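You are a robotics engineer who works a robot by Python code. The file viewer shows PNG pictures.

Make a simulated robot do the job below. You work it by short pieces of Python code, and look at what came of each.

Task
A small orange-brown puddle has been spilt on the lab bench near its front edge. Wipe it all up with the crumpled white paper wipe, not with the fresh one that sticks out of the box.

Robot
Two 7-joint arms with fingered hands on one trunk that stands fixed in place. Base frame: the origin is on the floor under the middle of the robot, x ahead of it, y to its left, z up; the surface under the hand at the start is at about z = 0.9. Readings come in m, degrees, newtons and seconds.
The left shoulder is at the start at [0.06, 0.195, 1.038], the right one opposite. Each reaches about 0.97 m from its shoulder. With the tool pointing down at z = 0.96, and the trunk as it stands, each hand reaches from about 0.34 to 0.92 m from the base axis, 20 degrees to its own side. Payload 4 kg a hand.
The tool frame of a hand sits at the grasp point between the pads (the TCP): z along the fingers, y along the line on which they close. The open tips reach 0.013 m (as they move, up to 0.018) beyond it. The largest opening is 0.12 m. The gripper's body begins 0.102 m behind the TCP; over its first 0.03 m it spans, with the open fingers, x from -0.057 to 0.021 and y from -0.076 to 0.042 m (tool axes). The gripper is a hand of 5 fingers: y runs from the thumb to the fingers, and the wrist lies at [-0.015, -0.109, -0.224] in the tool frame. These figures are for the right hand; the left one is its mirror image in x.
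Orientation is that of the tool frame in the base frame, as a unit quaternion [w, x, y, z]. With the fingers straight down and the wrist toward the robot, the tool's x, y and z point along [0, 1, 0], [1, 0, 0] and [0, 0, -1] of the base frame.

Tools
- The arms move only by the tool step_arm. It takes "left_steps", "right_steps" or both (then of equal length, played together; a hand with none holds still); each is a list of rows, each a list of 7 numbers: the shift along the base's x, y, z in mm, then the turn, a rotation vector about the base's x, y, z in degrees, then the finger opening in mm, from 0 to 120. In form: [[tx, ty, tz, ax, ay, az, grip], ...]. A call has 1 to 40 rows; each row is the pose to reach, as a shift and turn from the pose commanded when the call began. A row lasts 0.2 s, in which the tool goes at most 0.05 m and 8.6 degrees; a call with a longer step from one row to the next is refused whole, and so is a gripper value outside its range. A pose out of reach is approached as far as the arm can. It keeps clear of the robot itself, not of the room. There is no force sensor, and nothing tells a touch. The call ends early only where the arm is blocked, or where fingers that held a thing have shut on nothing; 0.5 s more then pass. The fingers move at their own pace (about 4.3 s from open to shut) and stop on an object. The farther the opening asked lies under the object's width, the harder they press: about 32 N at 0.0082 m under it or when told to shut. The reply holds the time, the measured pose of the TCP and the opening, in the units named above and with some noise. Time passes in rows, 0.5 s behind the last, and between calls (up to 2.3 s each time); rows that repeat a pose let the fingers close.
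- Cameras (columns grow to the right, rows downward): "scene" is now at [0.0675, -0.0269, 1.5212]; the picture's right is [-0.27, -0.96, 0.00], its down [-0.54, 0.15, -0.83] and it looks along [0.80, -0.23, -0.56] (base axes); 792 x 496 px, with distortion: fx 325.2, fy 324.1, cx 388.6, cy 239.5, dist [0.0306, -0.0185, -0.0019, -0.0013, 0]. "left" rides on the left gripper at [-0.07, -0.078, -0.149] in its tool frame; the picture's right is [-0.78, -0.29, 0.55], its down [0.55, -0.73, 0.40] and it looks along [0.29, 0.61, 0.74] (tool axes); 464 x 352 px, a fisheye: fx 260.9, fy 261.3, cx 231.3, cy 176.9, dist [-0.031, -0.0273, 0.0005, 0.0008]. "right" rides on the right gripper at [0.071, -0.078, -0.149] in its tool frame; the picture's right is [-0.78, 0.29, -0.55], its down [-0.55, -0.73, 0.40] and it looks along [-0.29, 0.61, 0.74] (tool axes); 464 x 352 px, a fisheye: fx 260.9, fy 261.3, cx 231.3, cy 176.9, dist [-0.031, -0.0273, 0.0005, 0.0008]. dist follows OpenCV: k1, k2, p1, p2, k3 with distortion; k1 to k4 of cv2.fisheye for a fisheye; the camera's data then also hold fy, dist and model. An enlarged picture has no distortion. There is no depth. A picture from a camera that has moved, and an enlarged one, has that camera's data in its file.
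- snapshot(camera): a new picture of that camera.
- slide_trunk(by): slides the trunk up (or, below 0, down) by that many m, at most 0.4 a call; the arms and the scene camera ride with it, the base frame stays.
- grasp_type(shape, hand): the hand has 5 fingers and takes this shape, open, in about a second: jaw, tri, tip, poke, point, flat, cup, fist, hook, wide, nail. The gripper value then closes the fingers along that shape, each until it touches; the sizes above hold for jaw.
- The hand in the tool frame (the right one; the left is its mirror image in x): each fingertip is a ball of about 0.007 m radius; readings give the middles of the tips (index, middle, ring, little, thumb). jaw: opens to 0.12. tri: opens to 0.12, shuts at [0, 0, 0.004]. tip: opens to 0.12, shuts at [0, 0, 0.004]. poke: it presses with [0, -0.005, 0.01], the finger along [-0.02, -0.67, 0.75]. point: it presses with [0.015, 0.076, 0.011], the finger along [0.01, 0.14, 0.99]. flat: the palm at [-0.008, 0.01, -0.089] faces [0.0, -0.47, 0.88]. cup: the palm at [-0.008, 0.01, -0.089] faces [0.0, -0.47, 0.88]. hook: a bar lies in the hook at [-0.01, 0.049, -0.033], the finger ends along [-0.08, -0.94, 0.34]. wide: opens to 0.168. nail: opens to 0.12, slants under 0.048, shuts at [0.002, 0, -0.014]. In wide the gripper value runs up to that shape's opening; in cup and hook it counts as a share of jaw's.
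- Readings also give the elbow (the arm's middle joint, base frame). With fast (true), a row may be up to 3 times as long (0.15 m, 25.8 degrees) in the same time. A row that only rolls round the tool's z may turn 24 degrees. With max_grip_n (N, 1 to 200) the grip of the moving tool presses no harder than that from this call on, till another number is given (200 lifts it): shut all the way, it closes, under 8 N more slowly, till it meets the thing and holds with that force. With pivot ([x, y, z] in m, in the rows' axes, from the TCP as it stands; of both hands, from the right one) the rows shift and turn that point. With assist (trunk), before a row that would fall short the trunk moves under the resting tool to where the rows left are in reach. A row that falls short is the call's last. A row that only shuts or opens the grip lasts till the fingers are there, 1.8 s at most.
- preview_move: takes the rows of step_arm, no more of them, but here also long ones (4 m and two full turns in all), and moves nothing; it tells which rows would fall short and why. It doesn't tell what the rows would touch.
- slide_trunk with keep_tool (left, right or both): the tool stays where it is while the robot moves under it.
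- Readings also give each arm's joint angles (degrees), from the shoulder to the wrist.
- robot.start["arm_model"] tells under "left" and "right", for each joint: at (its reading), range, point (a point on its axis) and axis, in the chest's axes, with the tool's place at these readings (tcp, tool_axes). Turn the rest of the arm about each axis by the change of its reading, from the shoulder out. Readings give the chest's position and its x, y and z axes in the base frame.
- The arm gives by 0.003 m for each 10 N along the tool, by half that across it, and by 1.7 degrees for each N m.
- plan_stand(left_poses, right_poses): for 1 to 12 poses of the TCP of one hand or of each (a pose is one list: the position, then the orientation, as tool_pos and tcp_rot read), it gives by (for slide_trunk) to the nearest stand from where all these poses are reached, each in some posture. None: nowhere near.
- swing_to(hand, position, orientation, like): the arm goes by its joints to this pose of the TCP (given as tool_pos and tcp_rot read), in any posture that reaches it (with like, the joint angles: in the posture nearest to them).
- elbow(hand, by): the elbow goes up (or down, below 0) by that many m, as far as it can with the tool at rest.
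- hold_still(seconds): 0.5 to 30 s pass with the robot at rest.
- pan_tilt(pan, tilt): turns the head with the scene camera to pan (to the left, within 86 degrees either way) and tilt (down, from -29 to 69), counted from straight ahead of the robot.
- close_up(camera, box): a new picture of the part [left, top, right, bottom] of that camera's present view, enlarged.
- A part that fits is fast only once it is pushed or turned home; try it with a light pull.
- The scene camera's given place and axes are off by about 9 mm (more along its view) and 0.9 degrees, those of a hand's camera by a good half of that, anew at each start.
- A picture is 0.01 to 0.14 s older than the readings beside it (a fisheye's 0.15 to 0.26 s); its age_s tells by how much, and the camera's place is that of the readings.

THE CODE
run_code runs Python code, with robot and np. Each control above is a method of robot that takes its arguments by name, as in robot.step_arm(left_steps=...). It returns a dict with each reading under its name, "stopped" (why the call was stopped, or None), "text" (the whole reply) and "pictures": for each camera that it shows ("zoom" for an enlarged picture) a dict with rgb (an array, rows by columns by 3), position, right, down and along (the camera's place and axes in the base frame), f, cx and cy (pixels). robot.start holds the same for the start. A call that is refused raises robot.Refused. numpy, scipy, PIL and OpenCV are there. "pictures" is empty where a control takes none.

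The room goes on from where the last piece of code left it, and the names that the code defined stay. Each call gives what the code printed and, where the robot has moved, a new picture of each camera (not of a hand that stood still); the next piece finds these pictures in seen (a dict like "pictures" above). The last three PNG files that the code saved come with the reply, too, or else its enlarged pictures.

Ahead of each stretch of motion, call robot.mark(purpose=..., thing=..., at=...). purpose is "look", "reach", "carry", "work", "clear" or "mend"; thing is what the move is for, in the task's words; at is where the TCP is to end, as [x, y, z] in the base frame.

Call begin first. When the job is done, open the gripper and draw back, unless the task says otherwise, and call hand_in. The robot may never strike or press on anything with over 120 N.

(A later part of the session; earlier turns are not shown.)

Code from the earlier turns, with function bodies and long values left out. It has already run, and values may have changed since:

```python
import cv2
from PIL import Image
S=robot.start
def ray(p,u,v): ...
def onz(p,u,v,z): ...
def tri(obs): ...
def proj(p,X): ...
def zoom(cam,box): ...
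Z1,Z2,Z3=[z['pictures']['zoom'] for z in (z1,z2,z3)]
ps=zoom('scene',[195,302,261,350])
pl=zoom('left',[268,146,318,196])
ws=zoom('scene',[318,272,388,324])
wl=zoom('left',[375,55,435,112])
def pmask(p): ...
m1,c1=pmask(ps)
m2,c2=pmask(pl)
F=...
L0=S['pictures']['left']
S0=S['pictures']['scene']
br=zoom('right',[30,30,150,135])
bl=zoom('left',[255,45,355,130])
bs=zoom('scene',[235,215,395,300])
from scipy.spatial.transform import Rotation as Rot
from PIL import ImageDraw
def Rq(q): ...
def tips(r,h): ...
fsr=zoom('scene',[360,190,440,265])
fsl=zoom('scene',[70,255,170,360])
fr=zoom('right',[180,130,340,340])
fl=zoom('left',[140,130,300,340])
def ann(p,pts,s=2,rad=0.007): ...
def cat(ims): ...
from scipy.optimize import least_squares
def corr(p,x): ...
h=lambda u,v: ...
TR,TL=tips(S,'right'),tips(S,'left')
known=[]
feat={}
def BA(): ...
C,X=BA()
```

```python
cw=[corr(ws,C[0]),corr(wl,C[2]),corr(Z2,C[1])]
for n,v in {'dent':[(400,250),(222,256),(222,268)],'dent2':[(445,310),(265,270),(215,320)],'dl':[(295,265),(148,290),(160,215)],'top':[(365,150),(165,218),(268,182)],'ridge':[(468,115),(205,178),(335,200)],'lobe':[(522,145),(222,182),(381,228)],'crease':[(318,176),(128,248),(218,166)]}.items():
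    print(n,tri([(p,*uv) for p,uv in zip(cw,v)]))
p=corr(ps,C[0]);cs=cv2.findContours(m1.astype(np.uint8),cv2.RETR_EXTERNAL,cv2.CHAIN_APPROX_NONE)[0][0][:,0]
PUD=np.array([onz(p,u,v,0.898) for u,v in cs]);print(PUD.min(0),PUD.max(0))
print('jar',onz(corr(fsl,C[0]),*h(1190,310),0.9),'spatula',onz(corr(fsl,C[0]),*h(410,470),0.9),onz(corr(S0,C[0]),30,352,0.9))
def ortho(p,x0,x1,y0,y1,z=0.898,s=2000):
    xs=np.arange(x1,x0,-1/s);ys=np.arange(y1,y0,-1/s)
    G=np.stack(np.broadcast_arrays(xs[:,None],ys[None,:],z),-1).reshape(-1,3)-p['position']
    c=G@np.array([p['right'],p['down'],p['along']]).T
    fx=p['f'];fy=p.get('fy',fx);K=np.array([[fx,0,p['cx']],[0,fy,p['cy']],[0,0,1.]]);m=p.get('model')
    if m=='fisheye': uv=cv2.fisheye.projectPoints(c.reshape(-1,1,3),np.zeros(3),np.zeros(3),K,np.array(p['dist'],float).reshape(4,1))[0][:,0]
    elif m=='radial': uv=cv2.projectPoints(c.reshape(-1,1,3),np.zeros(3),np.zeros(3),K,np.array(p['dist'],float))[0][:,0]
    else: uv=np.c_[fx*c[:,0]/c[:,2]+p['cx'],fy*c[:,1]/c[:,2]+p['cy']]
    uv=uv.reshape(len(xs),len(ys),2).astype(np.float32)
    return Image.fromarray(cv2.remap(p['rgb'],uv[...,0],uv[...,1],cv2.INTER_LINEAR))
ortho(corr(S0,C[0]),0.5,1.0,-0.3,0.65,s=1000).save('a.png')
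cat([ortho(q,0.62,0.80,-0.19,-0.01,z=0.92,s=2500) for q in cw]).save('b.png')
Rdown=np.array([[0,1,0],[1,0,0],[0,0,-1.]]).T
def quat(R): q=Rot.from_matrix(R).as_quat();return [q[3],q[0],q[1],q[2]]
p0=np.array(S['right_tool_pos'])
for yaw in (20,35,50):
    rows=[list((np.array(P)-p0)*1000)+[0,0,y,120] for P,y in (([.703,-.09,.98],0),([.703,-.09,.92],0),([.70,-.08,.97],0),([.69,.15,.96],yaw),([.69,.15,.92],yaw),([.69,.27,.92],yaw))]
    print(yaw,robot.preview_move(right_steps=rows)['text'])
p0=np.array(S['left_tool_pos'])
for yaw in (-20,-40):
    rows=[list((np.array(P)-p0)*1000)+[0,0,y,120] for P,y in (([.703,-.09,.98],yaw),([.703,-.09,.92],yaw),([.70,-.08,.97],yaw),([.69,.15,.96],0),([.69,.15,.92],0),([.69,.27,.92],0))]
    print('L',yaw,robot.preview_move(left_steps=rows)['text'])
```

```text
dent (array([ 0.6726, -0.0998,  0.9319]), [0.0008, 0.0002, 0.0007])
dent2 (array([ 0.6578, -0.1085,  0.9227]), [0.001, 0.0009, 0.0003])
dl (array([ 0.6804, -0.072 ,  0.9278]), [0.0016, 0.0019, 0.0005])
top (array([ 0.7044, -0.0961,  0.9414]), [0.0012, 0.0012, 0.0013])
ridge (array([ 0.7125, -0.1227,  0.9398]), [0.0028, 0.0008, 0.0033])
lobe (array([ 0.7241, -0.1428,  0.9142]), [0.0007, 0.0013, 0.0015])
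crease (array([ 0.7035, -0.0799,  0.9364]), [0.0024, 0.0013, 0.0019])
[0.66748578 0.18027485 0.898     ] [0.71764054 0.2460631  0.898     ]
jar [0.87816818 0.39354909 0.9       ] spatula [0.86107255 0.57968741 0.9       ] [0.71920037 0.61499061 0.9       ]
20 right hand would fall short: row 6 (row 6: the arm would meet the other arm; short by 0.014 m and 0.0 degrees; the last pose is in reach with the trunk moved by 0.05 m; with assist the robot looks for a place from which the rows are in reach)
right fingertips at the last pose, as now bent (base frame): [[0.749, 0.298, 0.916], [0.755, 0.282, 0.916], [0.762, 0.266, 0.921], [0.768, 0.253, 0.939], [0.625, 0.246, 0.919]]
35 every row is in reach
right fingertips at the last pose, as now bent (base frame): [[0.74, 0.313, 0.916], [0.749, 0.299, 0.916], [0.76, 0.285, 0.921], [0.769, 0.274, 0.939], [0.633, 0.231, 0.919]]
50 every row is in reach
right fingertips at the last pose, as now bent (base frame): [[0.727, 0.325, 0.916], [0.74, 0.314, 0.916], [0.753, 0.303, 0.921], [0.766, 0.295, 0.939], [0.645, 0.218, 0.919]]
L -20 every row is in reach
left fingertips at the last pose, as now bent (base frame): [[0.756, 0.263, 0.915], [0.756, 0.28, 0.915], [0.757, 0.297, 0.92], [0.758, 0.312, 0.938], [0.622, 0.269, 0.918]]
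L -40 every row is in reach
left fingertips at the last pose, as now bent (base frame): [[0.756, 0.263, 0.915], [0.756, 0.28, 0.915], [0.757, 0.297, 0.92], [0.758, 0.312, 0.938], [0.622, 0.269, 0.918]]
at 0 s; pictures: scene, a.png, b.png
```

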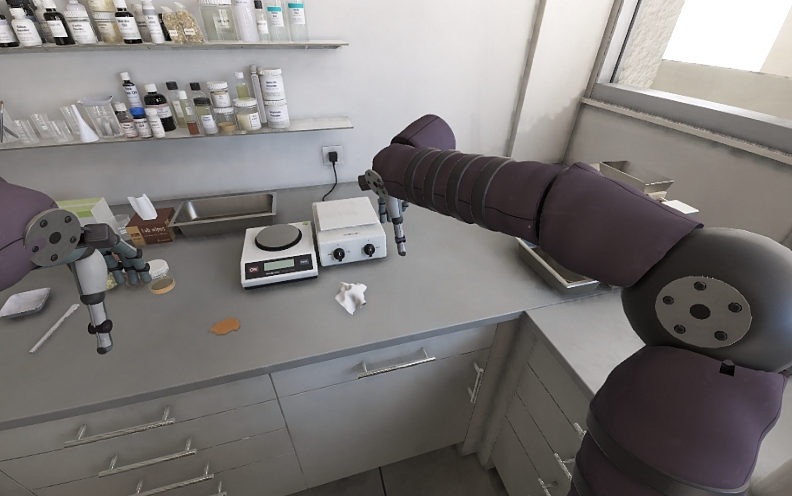

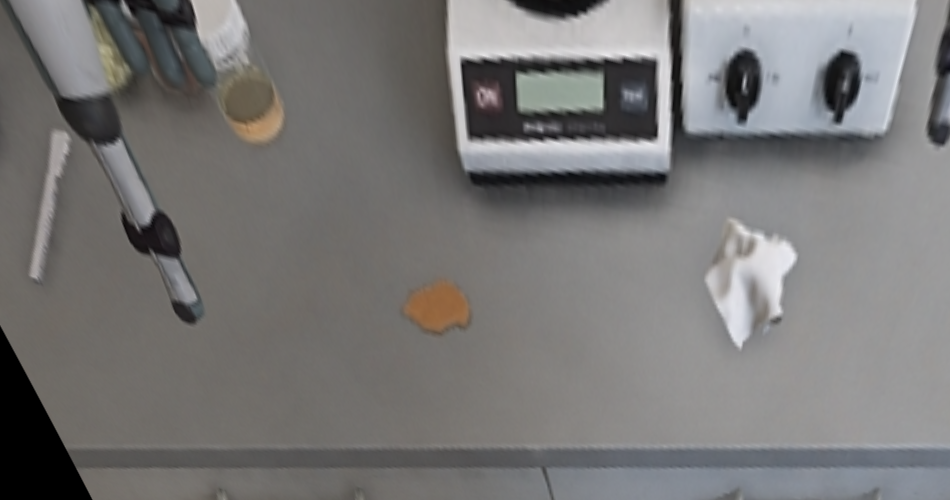

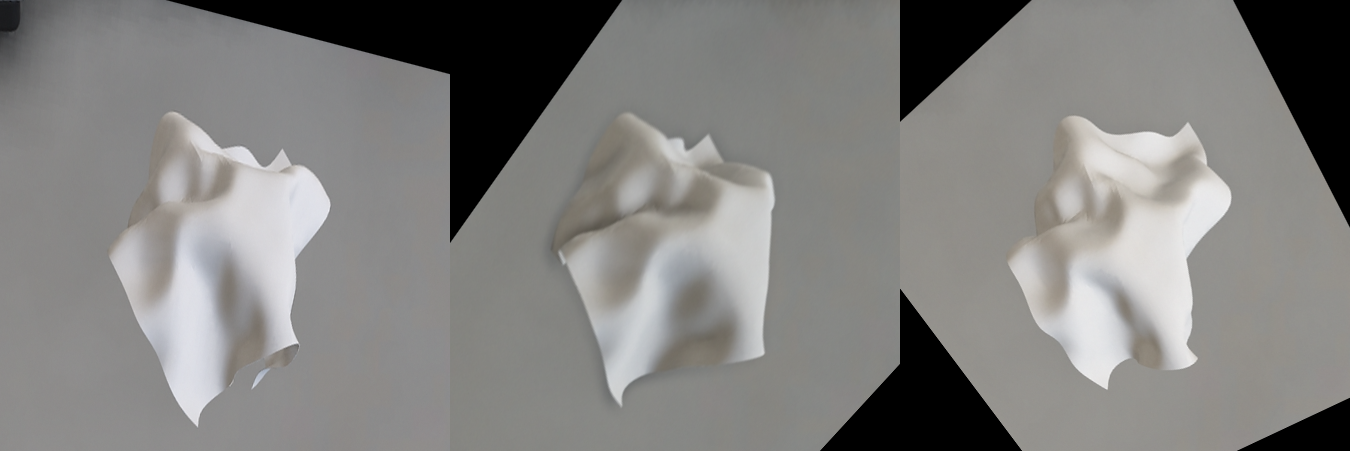

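```python
from scipy.interpolate import PchipInterpolator
cmd={'p':np.array(S['right_tool_pos'],float),'yaw':0.,'g':120.}
def rows_from(poses):
    return [[*((np.array(q[:3])-cmd['p'])*1000).round(2).tolist(),0,0,round(float(q[3]-cmd['yaw']),2),round(float(q[4]),1)] for q in poses]
def path(wps,n,ease=True):
    W=np.array([[*cmd['p'],cmd['yaw'],cmd['g']]]+[list(w) for w in wps],float)
    d=np.maximum(np.linalg.norm(np.diff(W[:,:3],axis=0),axis=1),np.abs(np.diff(W[:,3]))*0.005)+1e-6
    s=np.r_[0,np.cumsum(d)]/d.sum();t=np.arange(1,n+1)/n
    if ease: t=0.35*t+0.65*(1-np.cos(np.pi*t))/2
    return PchipInterpolator(s,W)(t)
def go(poses,**kw):
    r=robot.step_arm(right_steps=rows_from(poses),**kw)
    q=poses[-1];cmd.update(p=np.array(q[:3],float),yaw=float(q[3]),g=float(q[4]))
    print({k:r[k] for k in r if k.startswith('right') or k in('t','stopped','chest position')})
    return r
print(robot.preview_move(right_steps=rows_from([[.696,-.095,.985,60,105],[.696,-.095,.923,60,105],[.69,.14,.95,60,105],[.69,.28,.92,60,105],[.65,.26,.92,60,105]]))['text'])
P=path([[.685,-.108,1.05,50,108],[.696,-.095,.985,60,105]],11)
print(np.abs(np.diff(P,axis=0)).max(0))
pv=robot.preview_move(right_steps=rows_from(P))['text'];print(pv)
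if 'every row is in reach' in pv:
    robot.mark(purpose='reach',thing='crumpled white paper wipe',at=[.696,-.095,.923])
    r1=go(P)
```

```text
every row is in reach
right fingertips at the last pose, as now bent (base frame): [[0.677, 0.32, 0.916], [0.691, 0.312, 0.916], [0.706, 0.304, 0.921], [0.72, 0.298, 0.939], [0.615, 0.201, 0.919]]
[7.39623245e-03 1.26463715e-02 2.41682627e-02 7.65018527e+00
 1.86356620e+00]
every row is in reach
right fingertips at the last pose, as now bent (base frame): [[0.723, -0.035, 0.981], [0.737, -0.043, 0.981], [0.752, -0.051, 0.986], [0.766, -0.057, 1.004], [0.661, -0.154, 0.984]]
{'stopped': None, 't': 2.9, 'right_tool_pos': [0.6952, -0.0962, 0.983], 'right_tcp_rot': [-0.001, 0.259, 0.966, -0.002], 'right_grip_width': 0.1045, 'right_shape': 'jaw', 'right_fingertips': [[0.0067, 0.0588, 0.0048], [-0.0111, 0.0598, 0.0047], [-0.0271, 0.0607, 0.0002], [-0.0434, 0.0636, -0.0151], [0.0005, -0.0597, 0.0037]], 'right_joint angles': [5.2, 38.7, 26.9, 75.1, -11.4, 49.2, -43.6], 'right_elbow': [0.3088, -0.2872, 1.2768], "right joints allow a turn about the tool's z of": [170.0, -50.0], 'chest position': [0.0015, 0.0006, 1.0371]}
at 3 s; pictures: scene, right
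```

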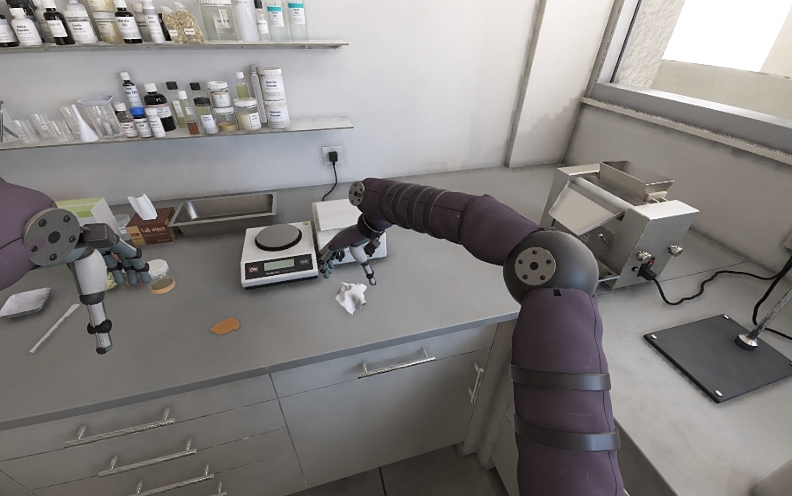

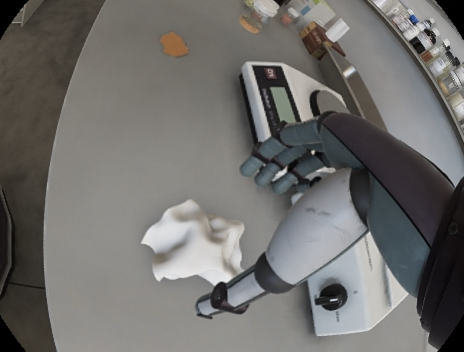

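```python
w2=zoom('right',[130,180,260,300]);p2=zoom('right',[150,20,200,70]);b2=zoom('right',[230,50,320,140])
f2=zoom('scene',[305,235,395,320]);l2=zoom('left',[365,25,455,115])
cat([ann(w2,[]),ann(b2,[])]).save('a.png');ann(corr(f2,C[0]),tips(r1,'right')).save('b.png');ann(corr(l2,C[2]),tips(r1,'right')).save('c.png')
for k in 'ABCDE':print(k,proj(corr(w2,C[1]),X[k])*2+.5)
for k in ['pTL','pBL','lTL','lBL','lTR','lBR']:print(k,proj(corr(b2,C[1]),X[k])*2+.5)
m3,c3=pmask(p2);print(c3,proj(corr(p2,C[1]),X['pud']))
```

```text
A [135.53547685 474.44371523]
B [239.17875085 750.00468984]
C [489.97588601 167.98628609]
D [834.19020781 643.16636386]
E [811.7346926  321.60058147]
pTL [499.7453887  234.27539177]
pBL [224.94251974 237.59557445]
lTL [519.69369247 453.93050133]
lBL [387.17109168 458.10047848]
lTR [635.68963147 850.43707919]
lBR [493.96850809 860.80022457]
[238.33594061 251.54944776] [235.91600565 257.2123425 ]
at 3 s; pictures: a.png, b.png, c.png
```

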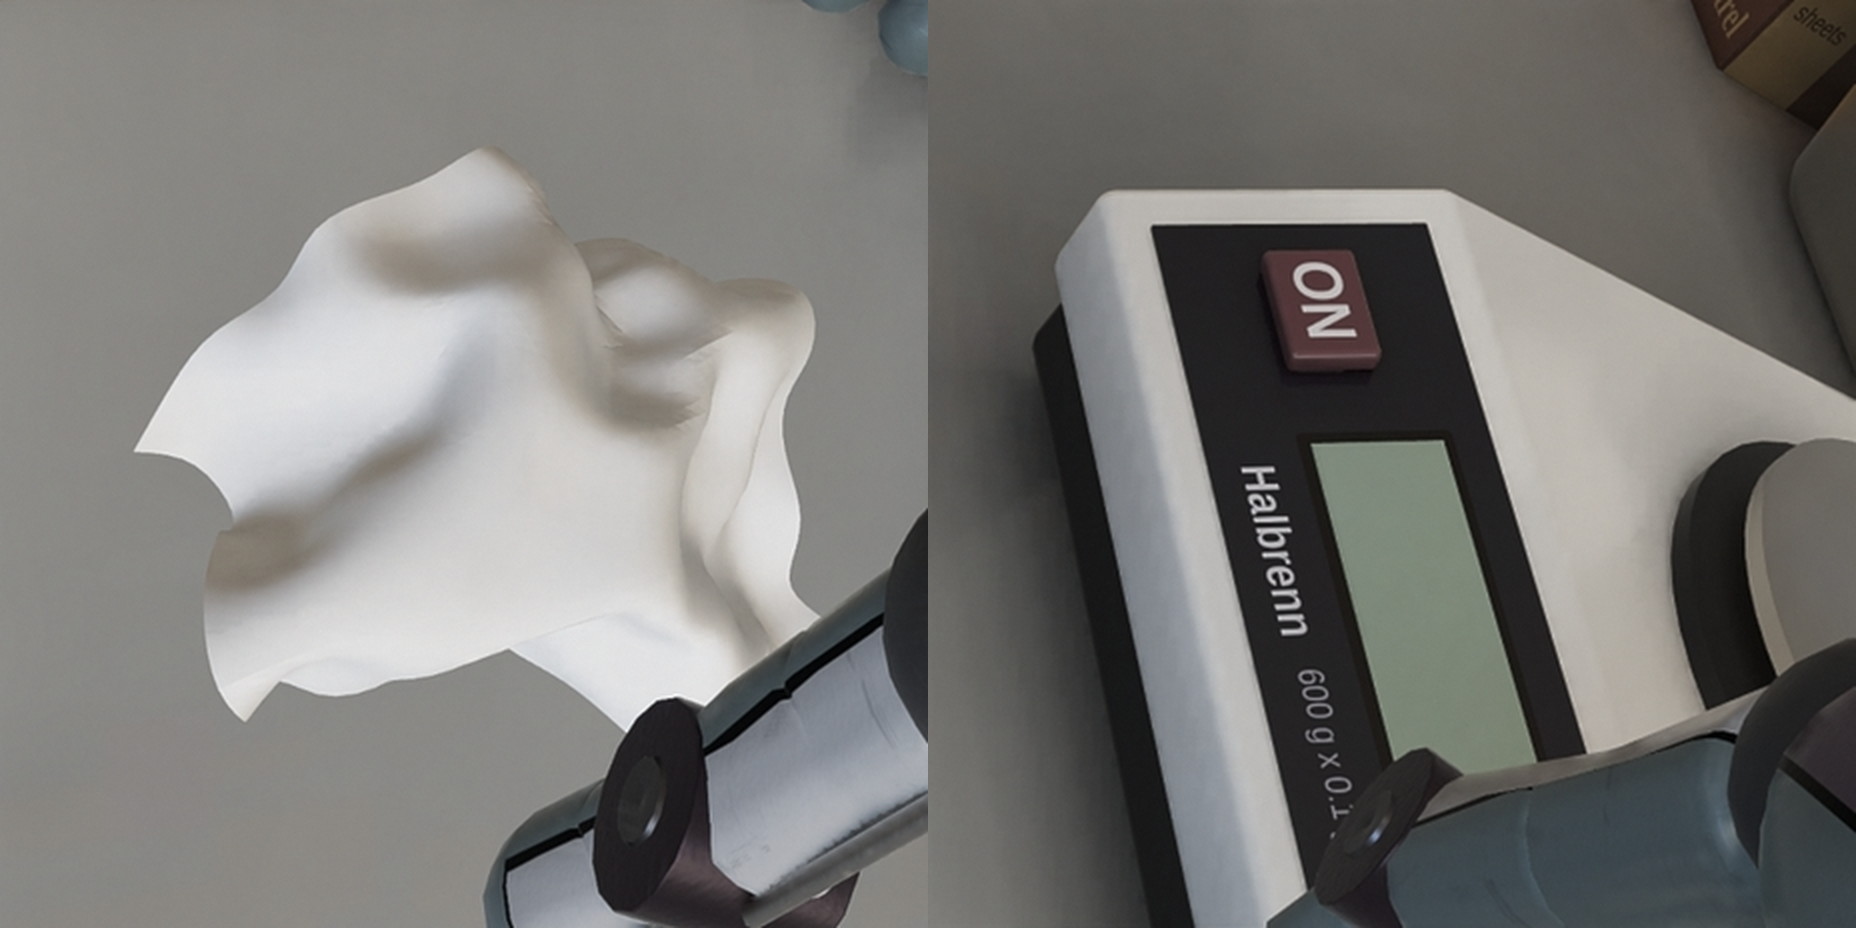

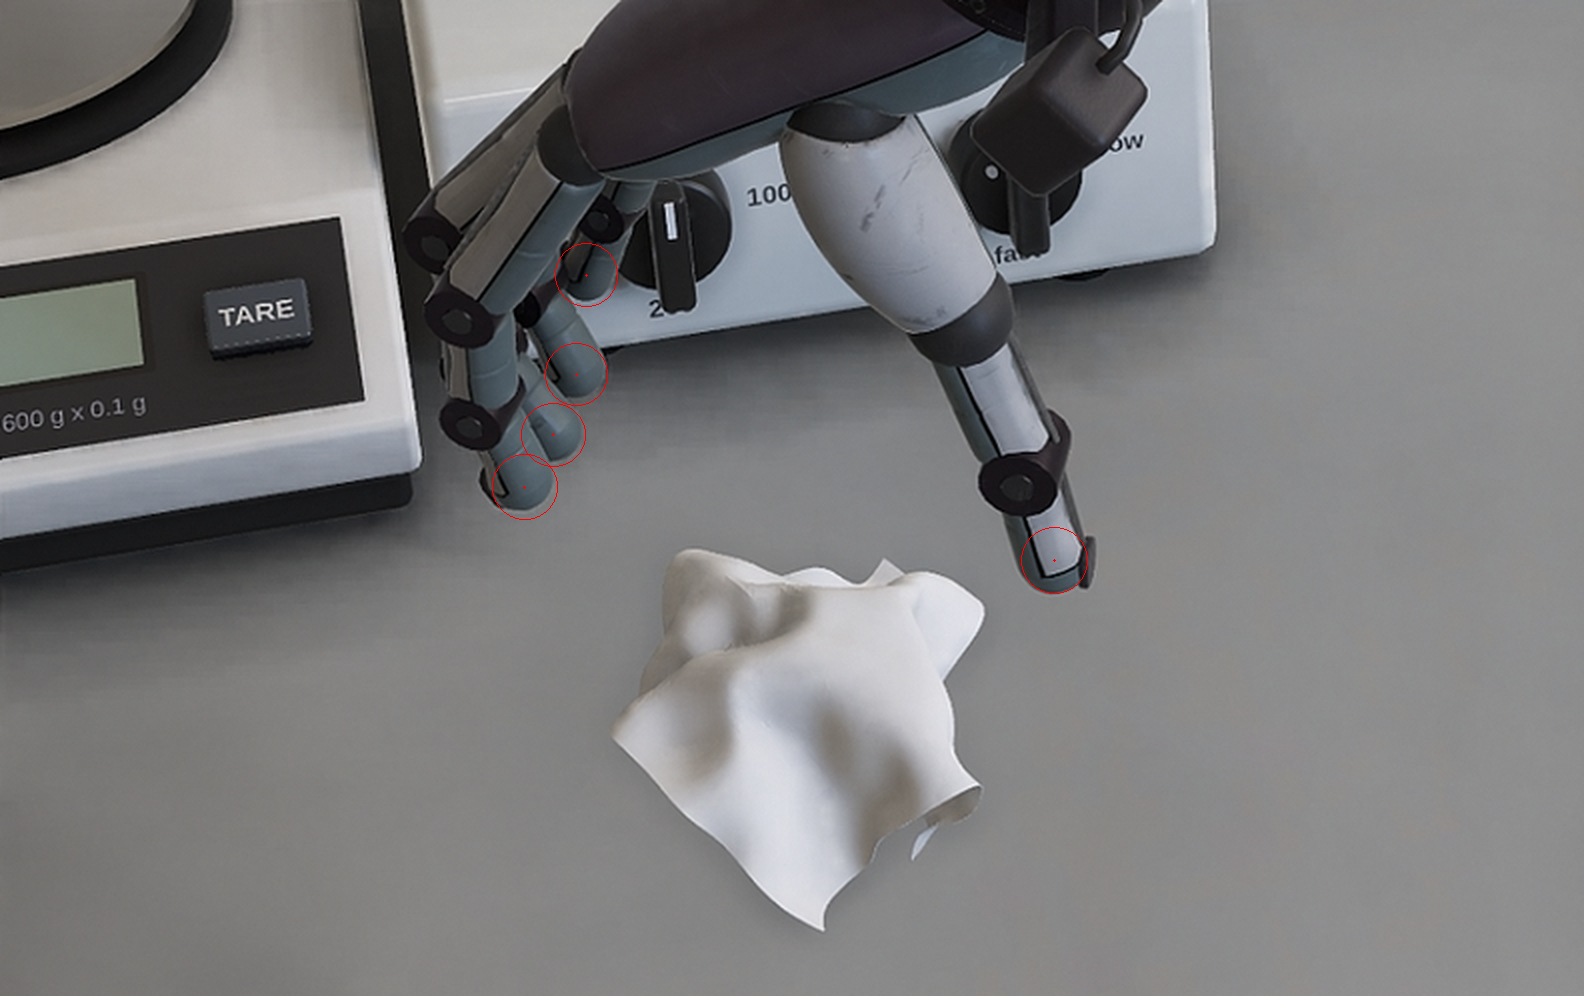

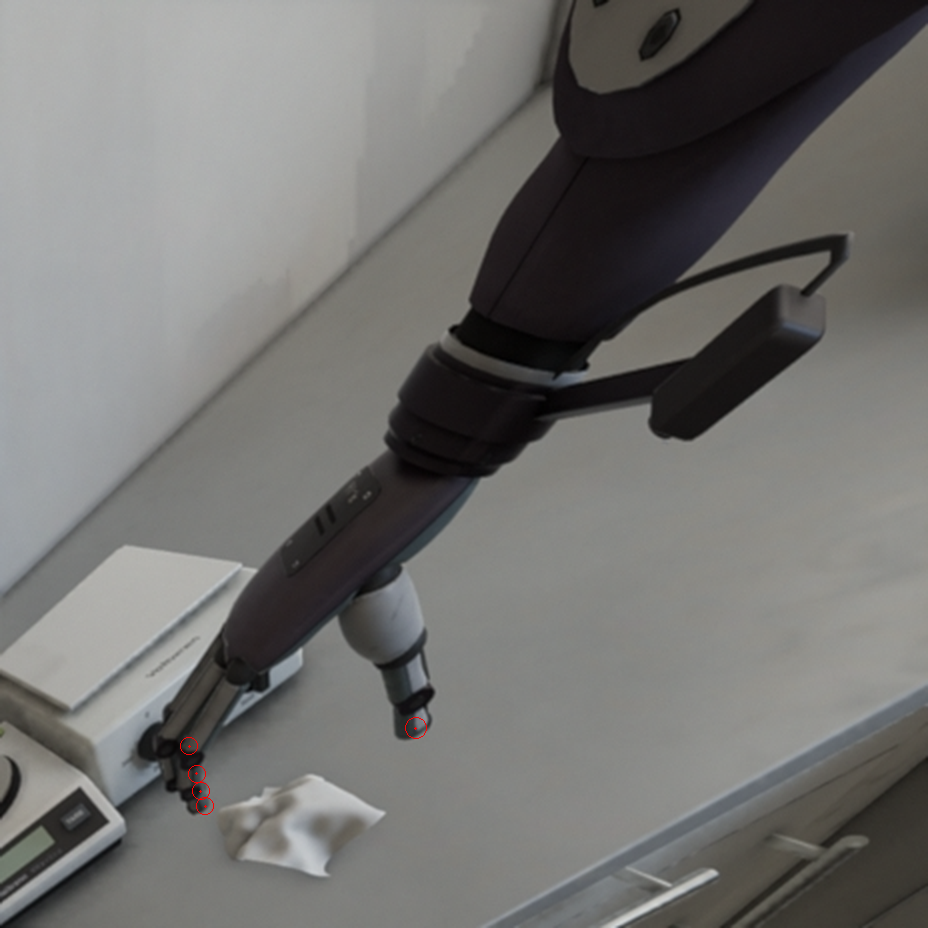

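```python
feat['A'].append((w2,1,h(134,451),.0007));feat['B'].append((w2,1,h(245,722),.0007));feat['C'].append((w2,1,h(485,147),.001))
for k,uv in {'pTL':(1427-928,223),'pBL':(1151-928,226),'lTL':(1445-928,440),'lBL':(1311-928,443)}.items(): feat[k].append((b2,1,h(*uv),.0007))
feat['pud'].append((p2,1,c3,.001))
T1=tips(r1,'right')
for i,uv in {0:(525,481),1:(555,431),2:(578,369),4:(1052,562)}.items(): known.append((f2,0,h(*uv),T1[i],.0012))
for i,uv in {0:(196,805),4:(408,729)}.items(): known.append((l2,2,h(*uv),T1[i],.0015))
C,X=BA()
```

```text
30.225670619527417 [[-0.0042 -0.002   0.0024 -0.0058 -0.0062 -0.0128]
 [-0.0068  0.0005 -0.0099 -0.0032 -0.0024  0.0041]
 [-0.0013 -0.0014 -0.0126  0.0043  0.0013 -0.0016]]
pTL [0.8482 0.1672 0.9631] [0.0014 0.0008 0.0012]
pTR [ 0.8477 -0.0096  0.9637] [0.0014 0.0006 0.0013]
pBR [ 0.8043 -0.0098  0.9406] [0.0012 0.0006 0.0013]
pBL [0.8037 0.1672 0.9411] [0.0012 0.0008 0.0011]
lTL [0.8404 0.1178 0.9598] [0.0013 0.0007 0.0011]
lTR [0.8394 0.0398 0.9602] [0.0014 0.0006 0.0013]
lBR [0.8196 0.0399 0.9498] [0.0013 0.0006 0.0013]
lBL [0.8198 0.1179 0.9496] [0.0012 0.0007 0.0011]
bL [0.8049 0.1744 0.9056] [0.0034 0.0018 0.0036]
bR [ 0.8058 -0.0165  0.9038] [0.0035 0.0013 0.0038]
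A [ 0.646  -0.0904  0.9022] [0.0008 0.0005 0.0014]
B [ 0.6502 -0.1274  0.9321] [0.0009 0.0005 0.0014]
C [ 0.6917 -0.0521  0.926 ] [0.001  0.0005 0.0013]
D [ 0.7574 -0.1249  0.9045] [0.0014 0.0007 0.0017]
E [ 0.7459 -0.0767  0.9278] [0.0045 0.002  0.0054]
pud [0.6901 0.2107 0.8992] [0.0011 0.0008 0.0013]
at 3 s; pictures: none, as the robot has not moved
```

```python
robot.mark(purpose='reach',thing='crumpled white paper wipe',at=[.696,-.093,.926])
P=list(path([[.696,-.093,.926,60,98]],5))+[[.696,-.093,.926,60,55],[.696,-.093,.926,60,22]]
r2=go(P,max_grip_n=10)
def look(r,sb,lb,rb):
    a=zoom('scene',sb);b=zoom('left',lb);c=zoom('right',rb)
    ann(corr(a,C[0]),tips(r,'right')).save('a.png');cat([ann(b,[]),ann(c,[])]).save('b.png')
    return corr(a,C[0]),corr(b,C[2]),corr(c,C[1])
V2=look(r2,[305,245,395,325],[372,50,437,115],[130,130,320,320])
```

```text
{'stopped': None, 't': 6.8, 'right_tool_pos': [0.6958, -0.0937, 0.9254], 'right_tcp_rot': [-0.001, 0.26, 0.966, -0.002], 'right_grip_width': 0.0165, 'right_shape': 'jaw', 'right_fingertips': [[0.006, 0.012, 0.0032], [-0.0104, 0.0167, 0.0042], [-0.0269, 0.014, -0.0001], [-0.0423, 0.0171, -0.0154], [0.0008, -0.0066, 0.0018]], 'right_joint angles': [6.5, 41.3, 25.5, 79.8, -11.4, 42.0, -45.5], 'right_elbow': [0.3153, -0.2912, 1.2606], "right joints allow a turn about the tool's z of": [180.0, -60.0], 'chest position': [0.0015, 0.0006, 1.0371]}
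at 7 s; pictures: scene, right, a.png, b.png
```

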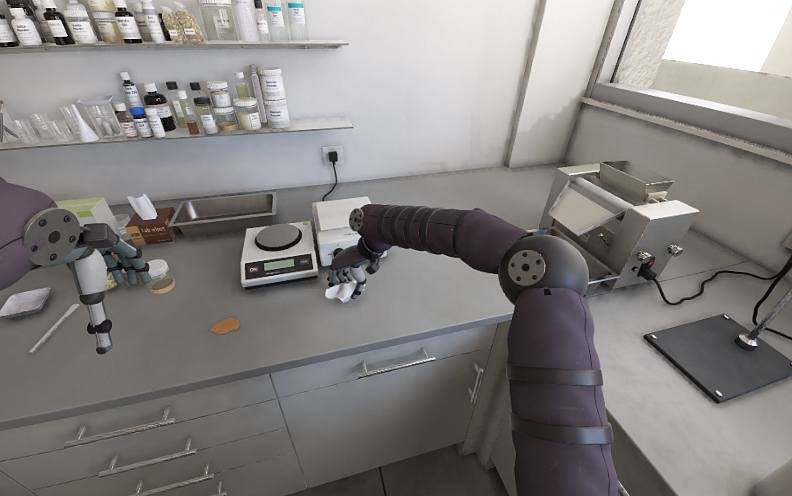

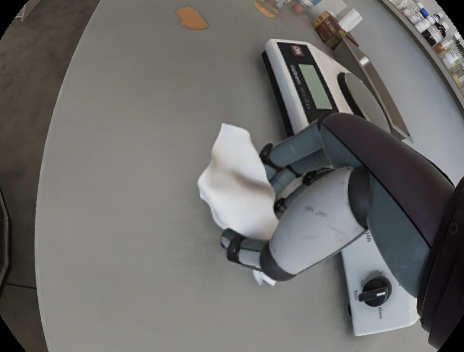

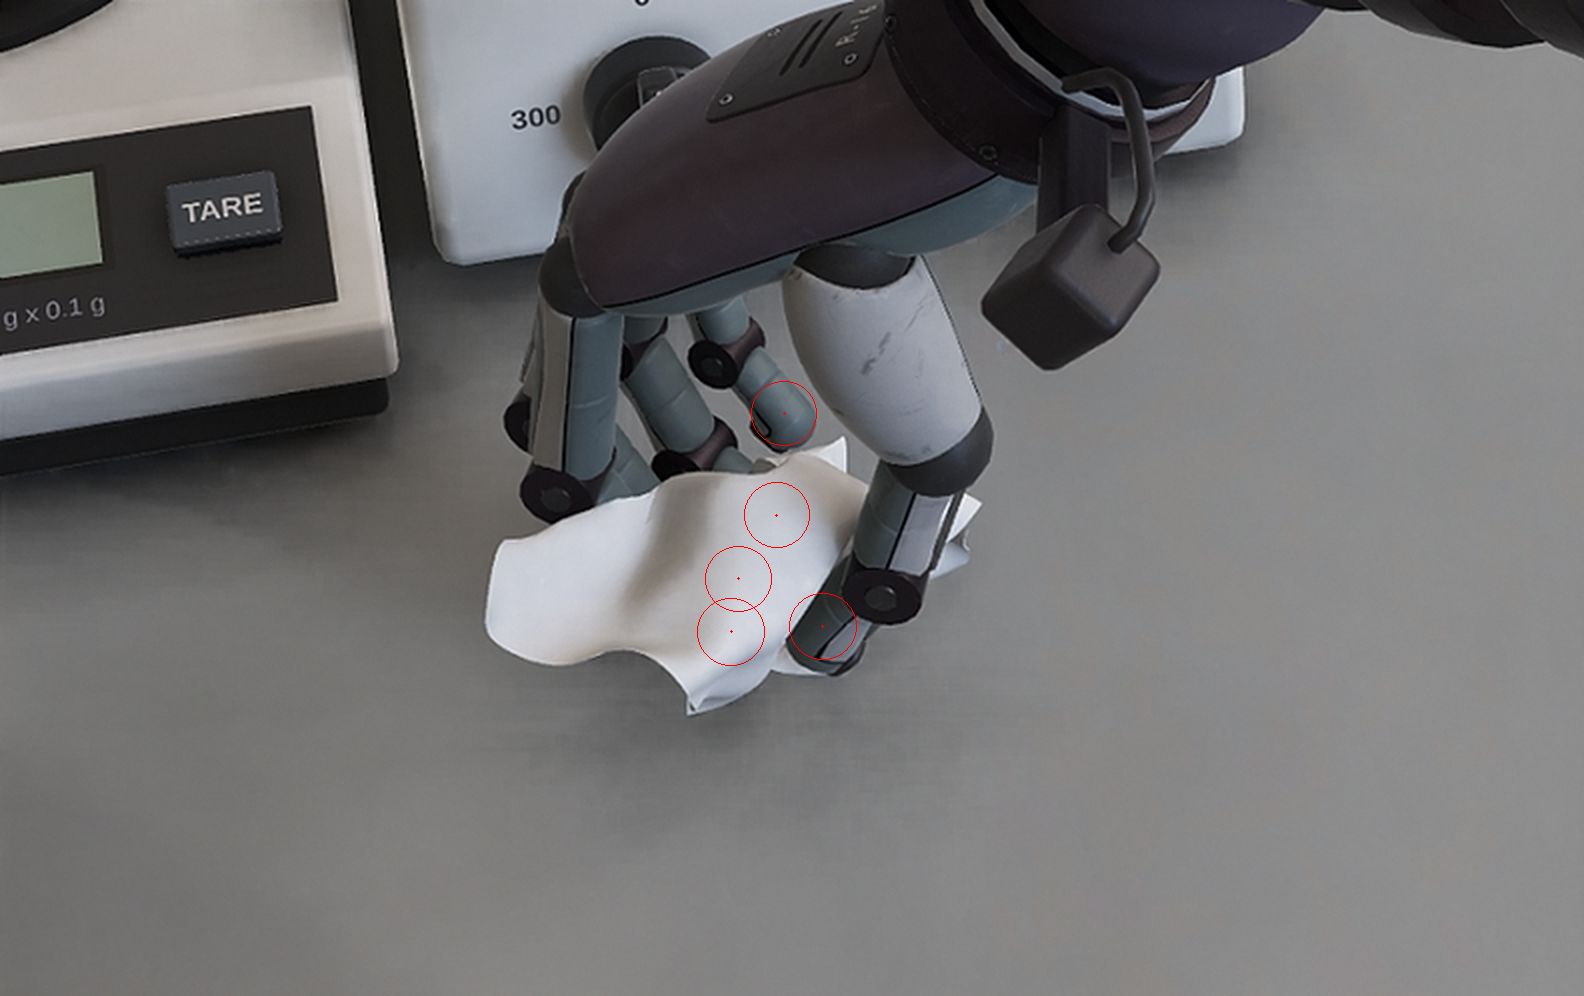

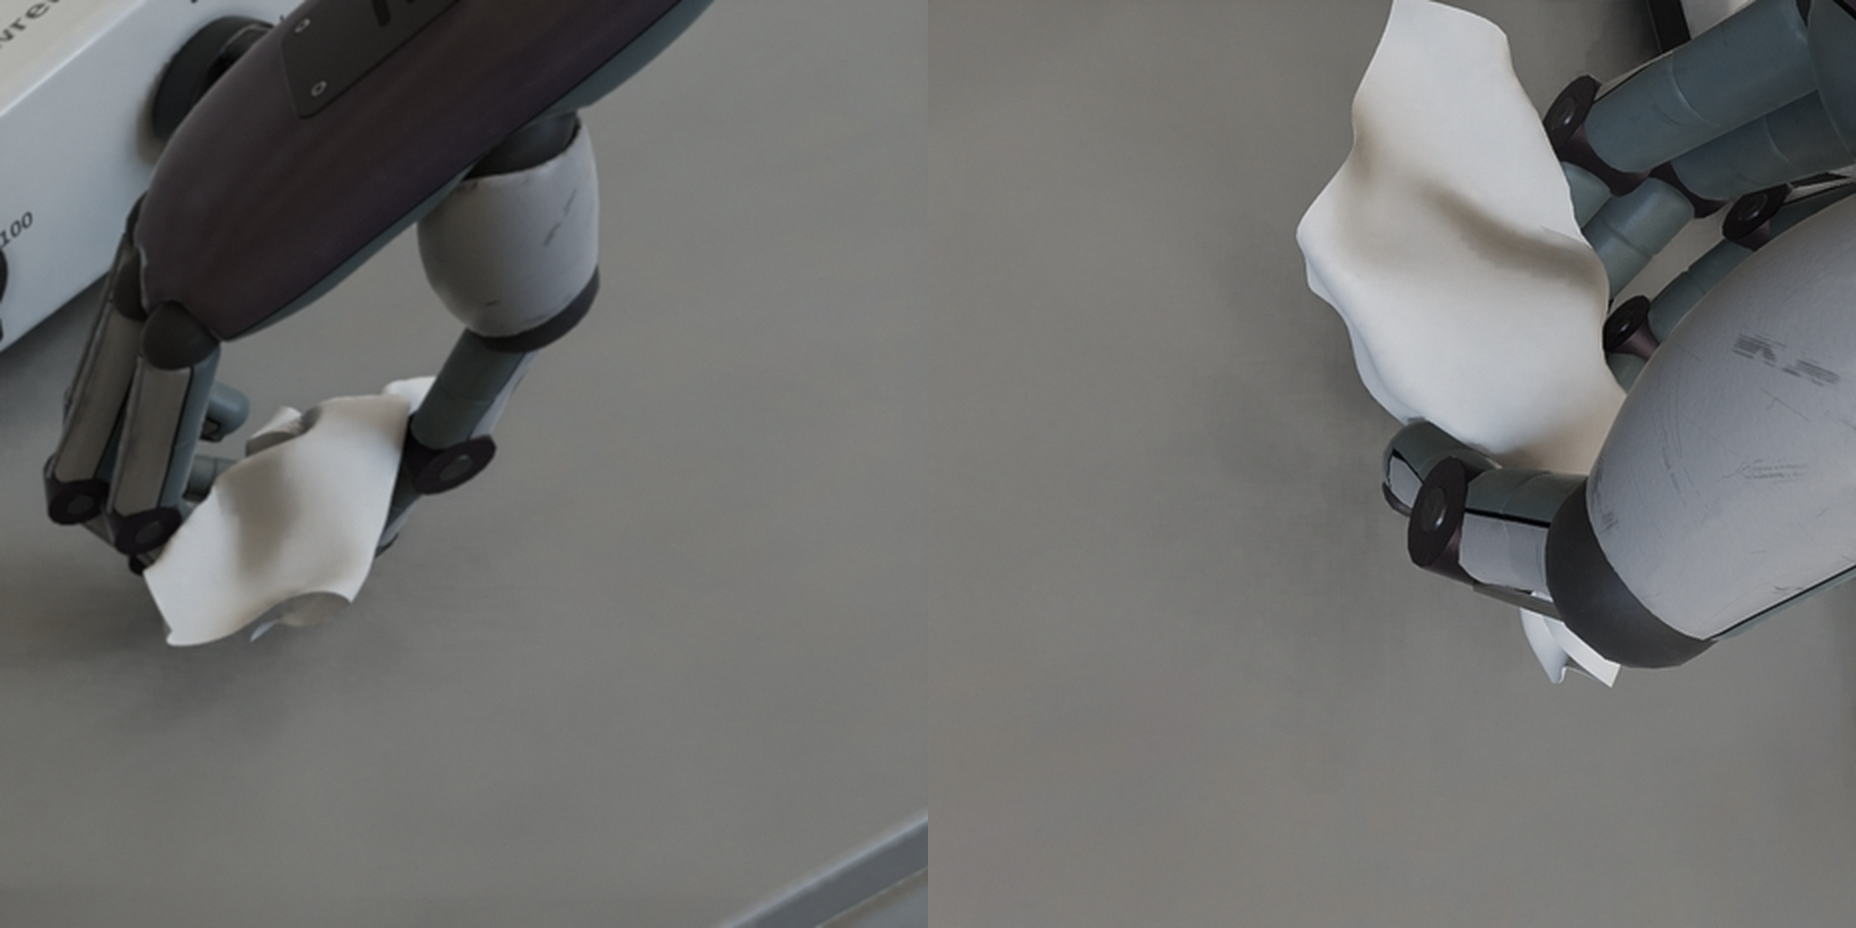

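```python
a,b,c=V2
print(tri([(a,*h(689,713)),(b,*h(252,638))]))
print(tri([(a,*h(693,695)),(b,*h(352,601))]))
print(tri([(a,*h(693,695)),(b,*h(352,601)),(c,*h(1297-928,235))]))
print(tri([(a,*h(689,713)),(b,*h(252,638)),(c,*h(1310-928,288))]))
print(tri([(a,*h(503,541)),(b,*h(143,572))]))
print(tri([(a,*h(981,503)),(c,*h(1612-928,686))]))
print(tri([(a,*h(968,560)),(c,*h(1556-928,682))]))
print(tips(r2,'right'));print(r2['text'])
z=zoom('scene',[320,275,372,310]);ann(z,[]).save('a.png')
z=zoom('left',[378,72,410,104]);z_=zoom('right',[185,110,305,295]);cat([ann(z,[]),ann(z_,[])]).save('b.png')
```

```text
(array([ 0.6899, -0.0697,  0.908 ]), [0.0003, 0.0003])
(array([ 0.657 , -0.0684,  0.9456]), [0.0004, 0.0004])
(array([ 0.6567, -0.0683,  0.9458]), [0.0004, 0.0005, 0.0001])
(array([ 0.6789, -0.0657,  0.9177]), [0.0031, 0.0046, 0.0047])
(array([ 0.6879, -0.0365,  0.9664]), [0.0004, 0.0004])
(array([ 0.7238, -0.1393,  0.9208]), [0.0002, 0.0002])
(array([ 0.7305, -0.1376,  0.8979]), [0.0004, 0.0004])
[[ 0.6966243  -0.0803203   0.92215281]
 [ 0.71316479 -0.08449049  0.92111762]
 [ 0.72609321 -0.09509338  0.92541469]
 [ 0.74101411 -0.10009099  0.94068723]
 [ 0.69178997 -0.09901277  0.92362964]]
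t: 6.8
left_tool_pos: [0.4863, 0.246, 1.1785]
left_tcp_rot: [-0.001, 0.707, 0.708, 0.0]
left_grip_width: 0.1194
left_shape: jaw
left_fingertips: [[-0.0061, 0.0675, 0.0046], [0.011, 0.0668, 0.0048], [0.029, 0.0677, -0.0005], [0.043, 0.0694, -0.0181], [-0.0003, -0.0665, 0.002]]
left_joint angles: [-1.0, -13.1, 16.7, 112.1, -29.6, 52.0, 24.1]
left_elbow: [0.0135, 0.3071, 1.3708]
right_tool_pos: [0.6958, -0.0937, 0.9254]
right_tcp_rot: [-0.001, 0.26, 0.966, -0.002]
right_grip_width: 0.0165
right_shape: jaw
right_fingertips: [[0.006, 0.012, 0.0032], [-0.0104, 0.0167, 0.0042], [-0.0269, 0.014, -0.0001], [-0.0423, 0.0171, -0.0154], [0.0008, -0.0066, 0.0018]]
right_joint angles: [6.5, 41.3, 25.5, 79.8, -11.4, 42.0, -45.5]
right_elbow: [0.3153, -0.2912, 1.2606]
right joints allow a turn about the tool's z of: [180.0, -60.0]
trunk travel left (down, up): [-0.46, 0.13]
chest position: [0.0015, 0.0006, 1.0371]
chest axes: [[1.0, 0.0, -0.0017], [0.0, 1.0, -0.0002], [0.0017, 0.0002, 1.0]]
head pan, tilt: [-15.9, 33.8]
at 7 s; pictures: a.png, b.png
```

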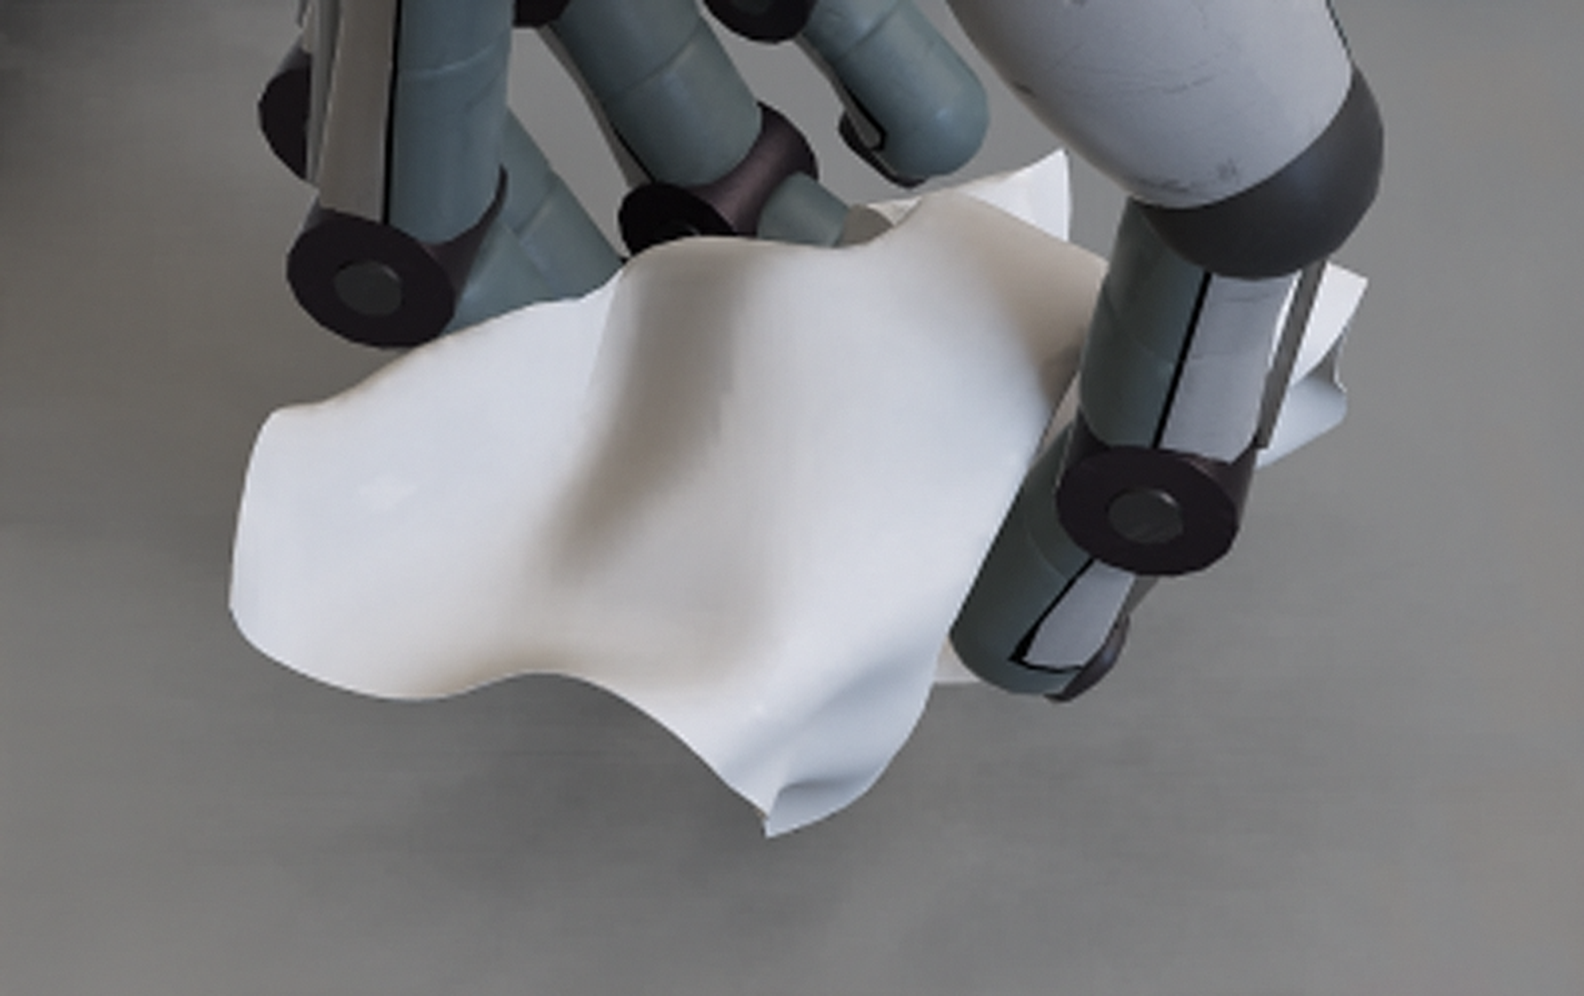

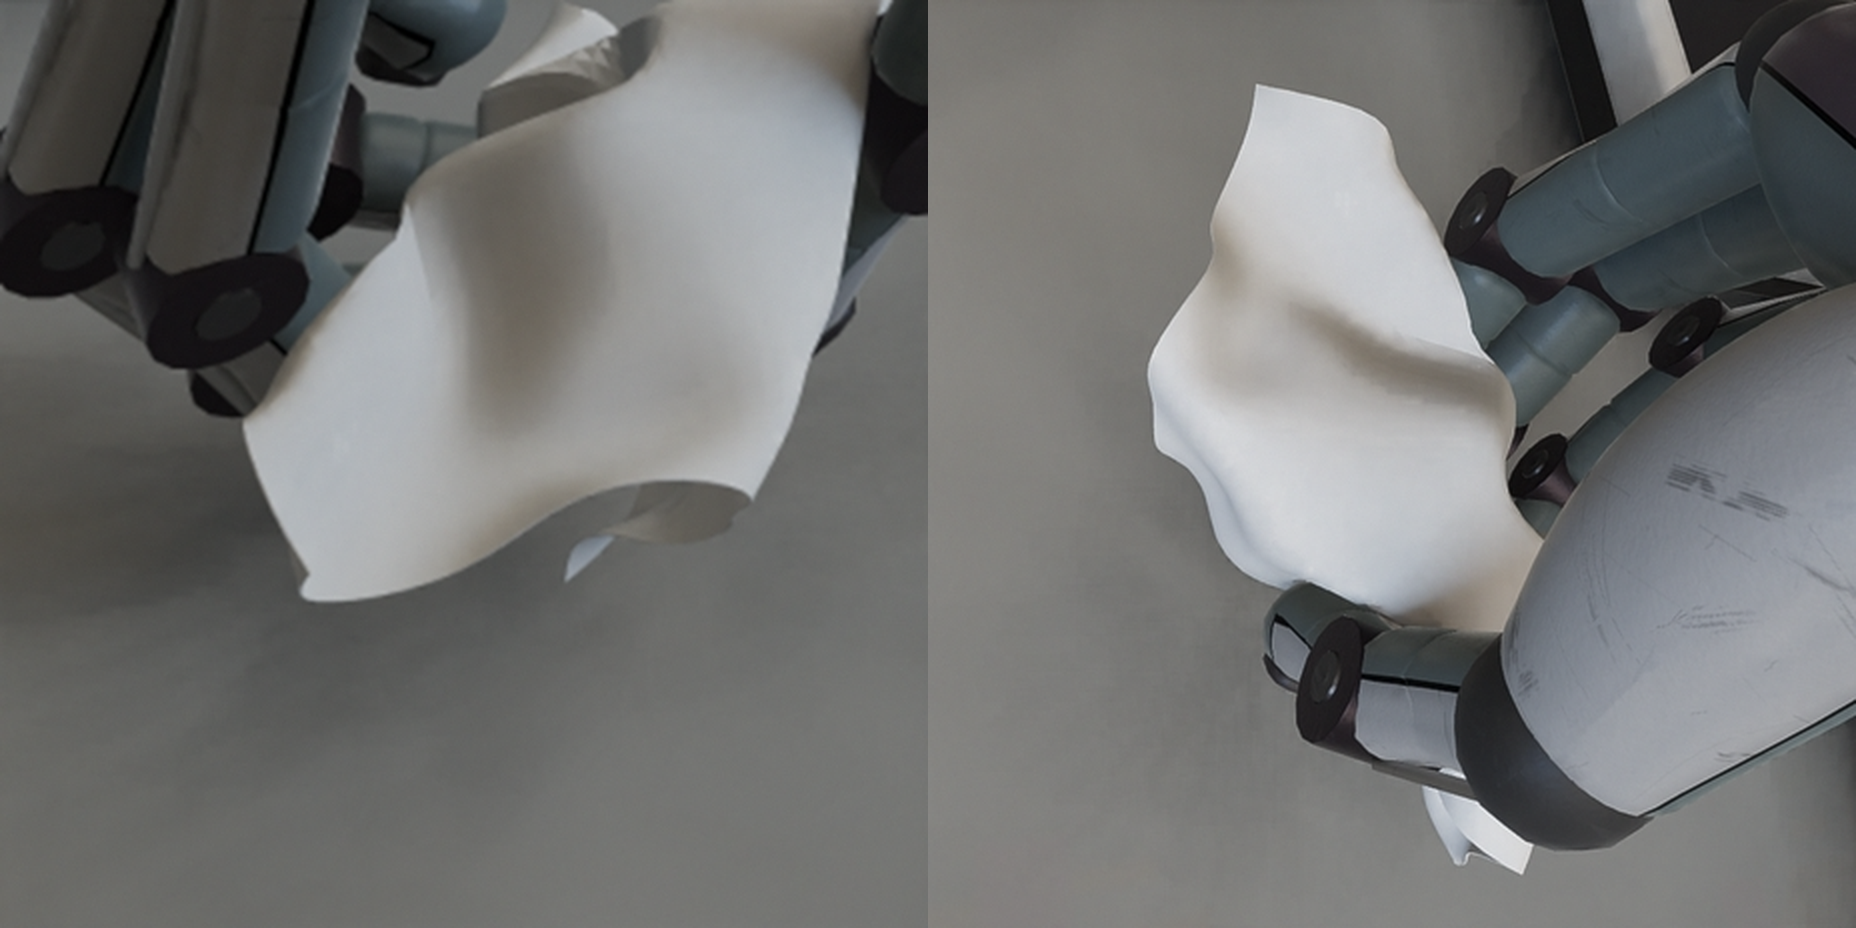

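```python
robot.mark(purpose='carry',thing='crumpled white paper wipe',at=[.675,.125,.95])
P=path([[.694,-.075,.965,60,13],[.682,.04,.975,60,13],[.675,.125,.95,60,13]],11);P[:,4]=13
P=[[.696,-.093,.926,60,13]]+list(P)
r3=go(P)
def box(cam,Xc,w,hh):
    p={'scene':corr(S0,C[0]),'left':corr(L0,C[2])}[cam];u,v=proj(p,Xc);return [int(u-w/2),int(v-hh/2),int(u+w/2),int(v+hh/2)]
V3=look(r3,box('scene',[.68,.15,.93],110,70),box('left',[.68,.15,.93],90,90),[185,110,305,295])
```

```text
{'stopped': None, 't': 10.3, 'right_tool_pos': [0.6742, 0.1249, 0.9504], 'right_tcp_rot': [-0.002, 0.258, 0.966, -0.003], 'right_grip_width': 0.0077, 'right_shape': 'jaw', 'right_fingertips': [[0.0056, 0.0105, 0.0038], [-0.0112, 0.0122, 0.0046], [-0.027, 0.0062, -0.0004], [-0.0423, 0.0085, -0.0152], [0.0002, -0.0103, 0.0044]], 'right_joint angles': [-18.3, 49.6, 19.1, 73.5, -19.1, 38.2, -22.2], 'right_elbow': [0.3337, -0.1673, 1.2637], "right joints allow a turn about the tool's z of": [90.0, -50.0], 'chest position': [0.0022, 0.0012, 1.0382]}
at 10 s; pictures: scene, right, a.png, b.png
```

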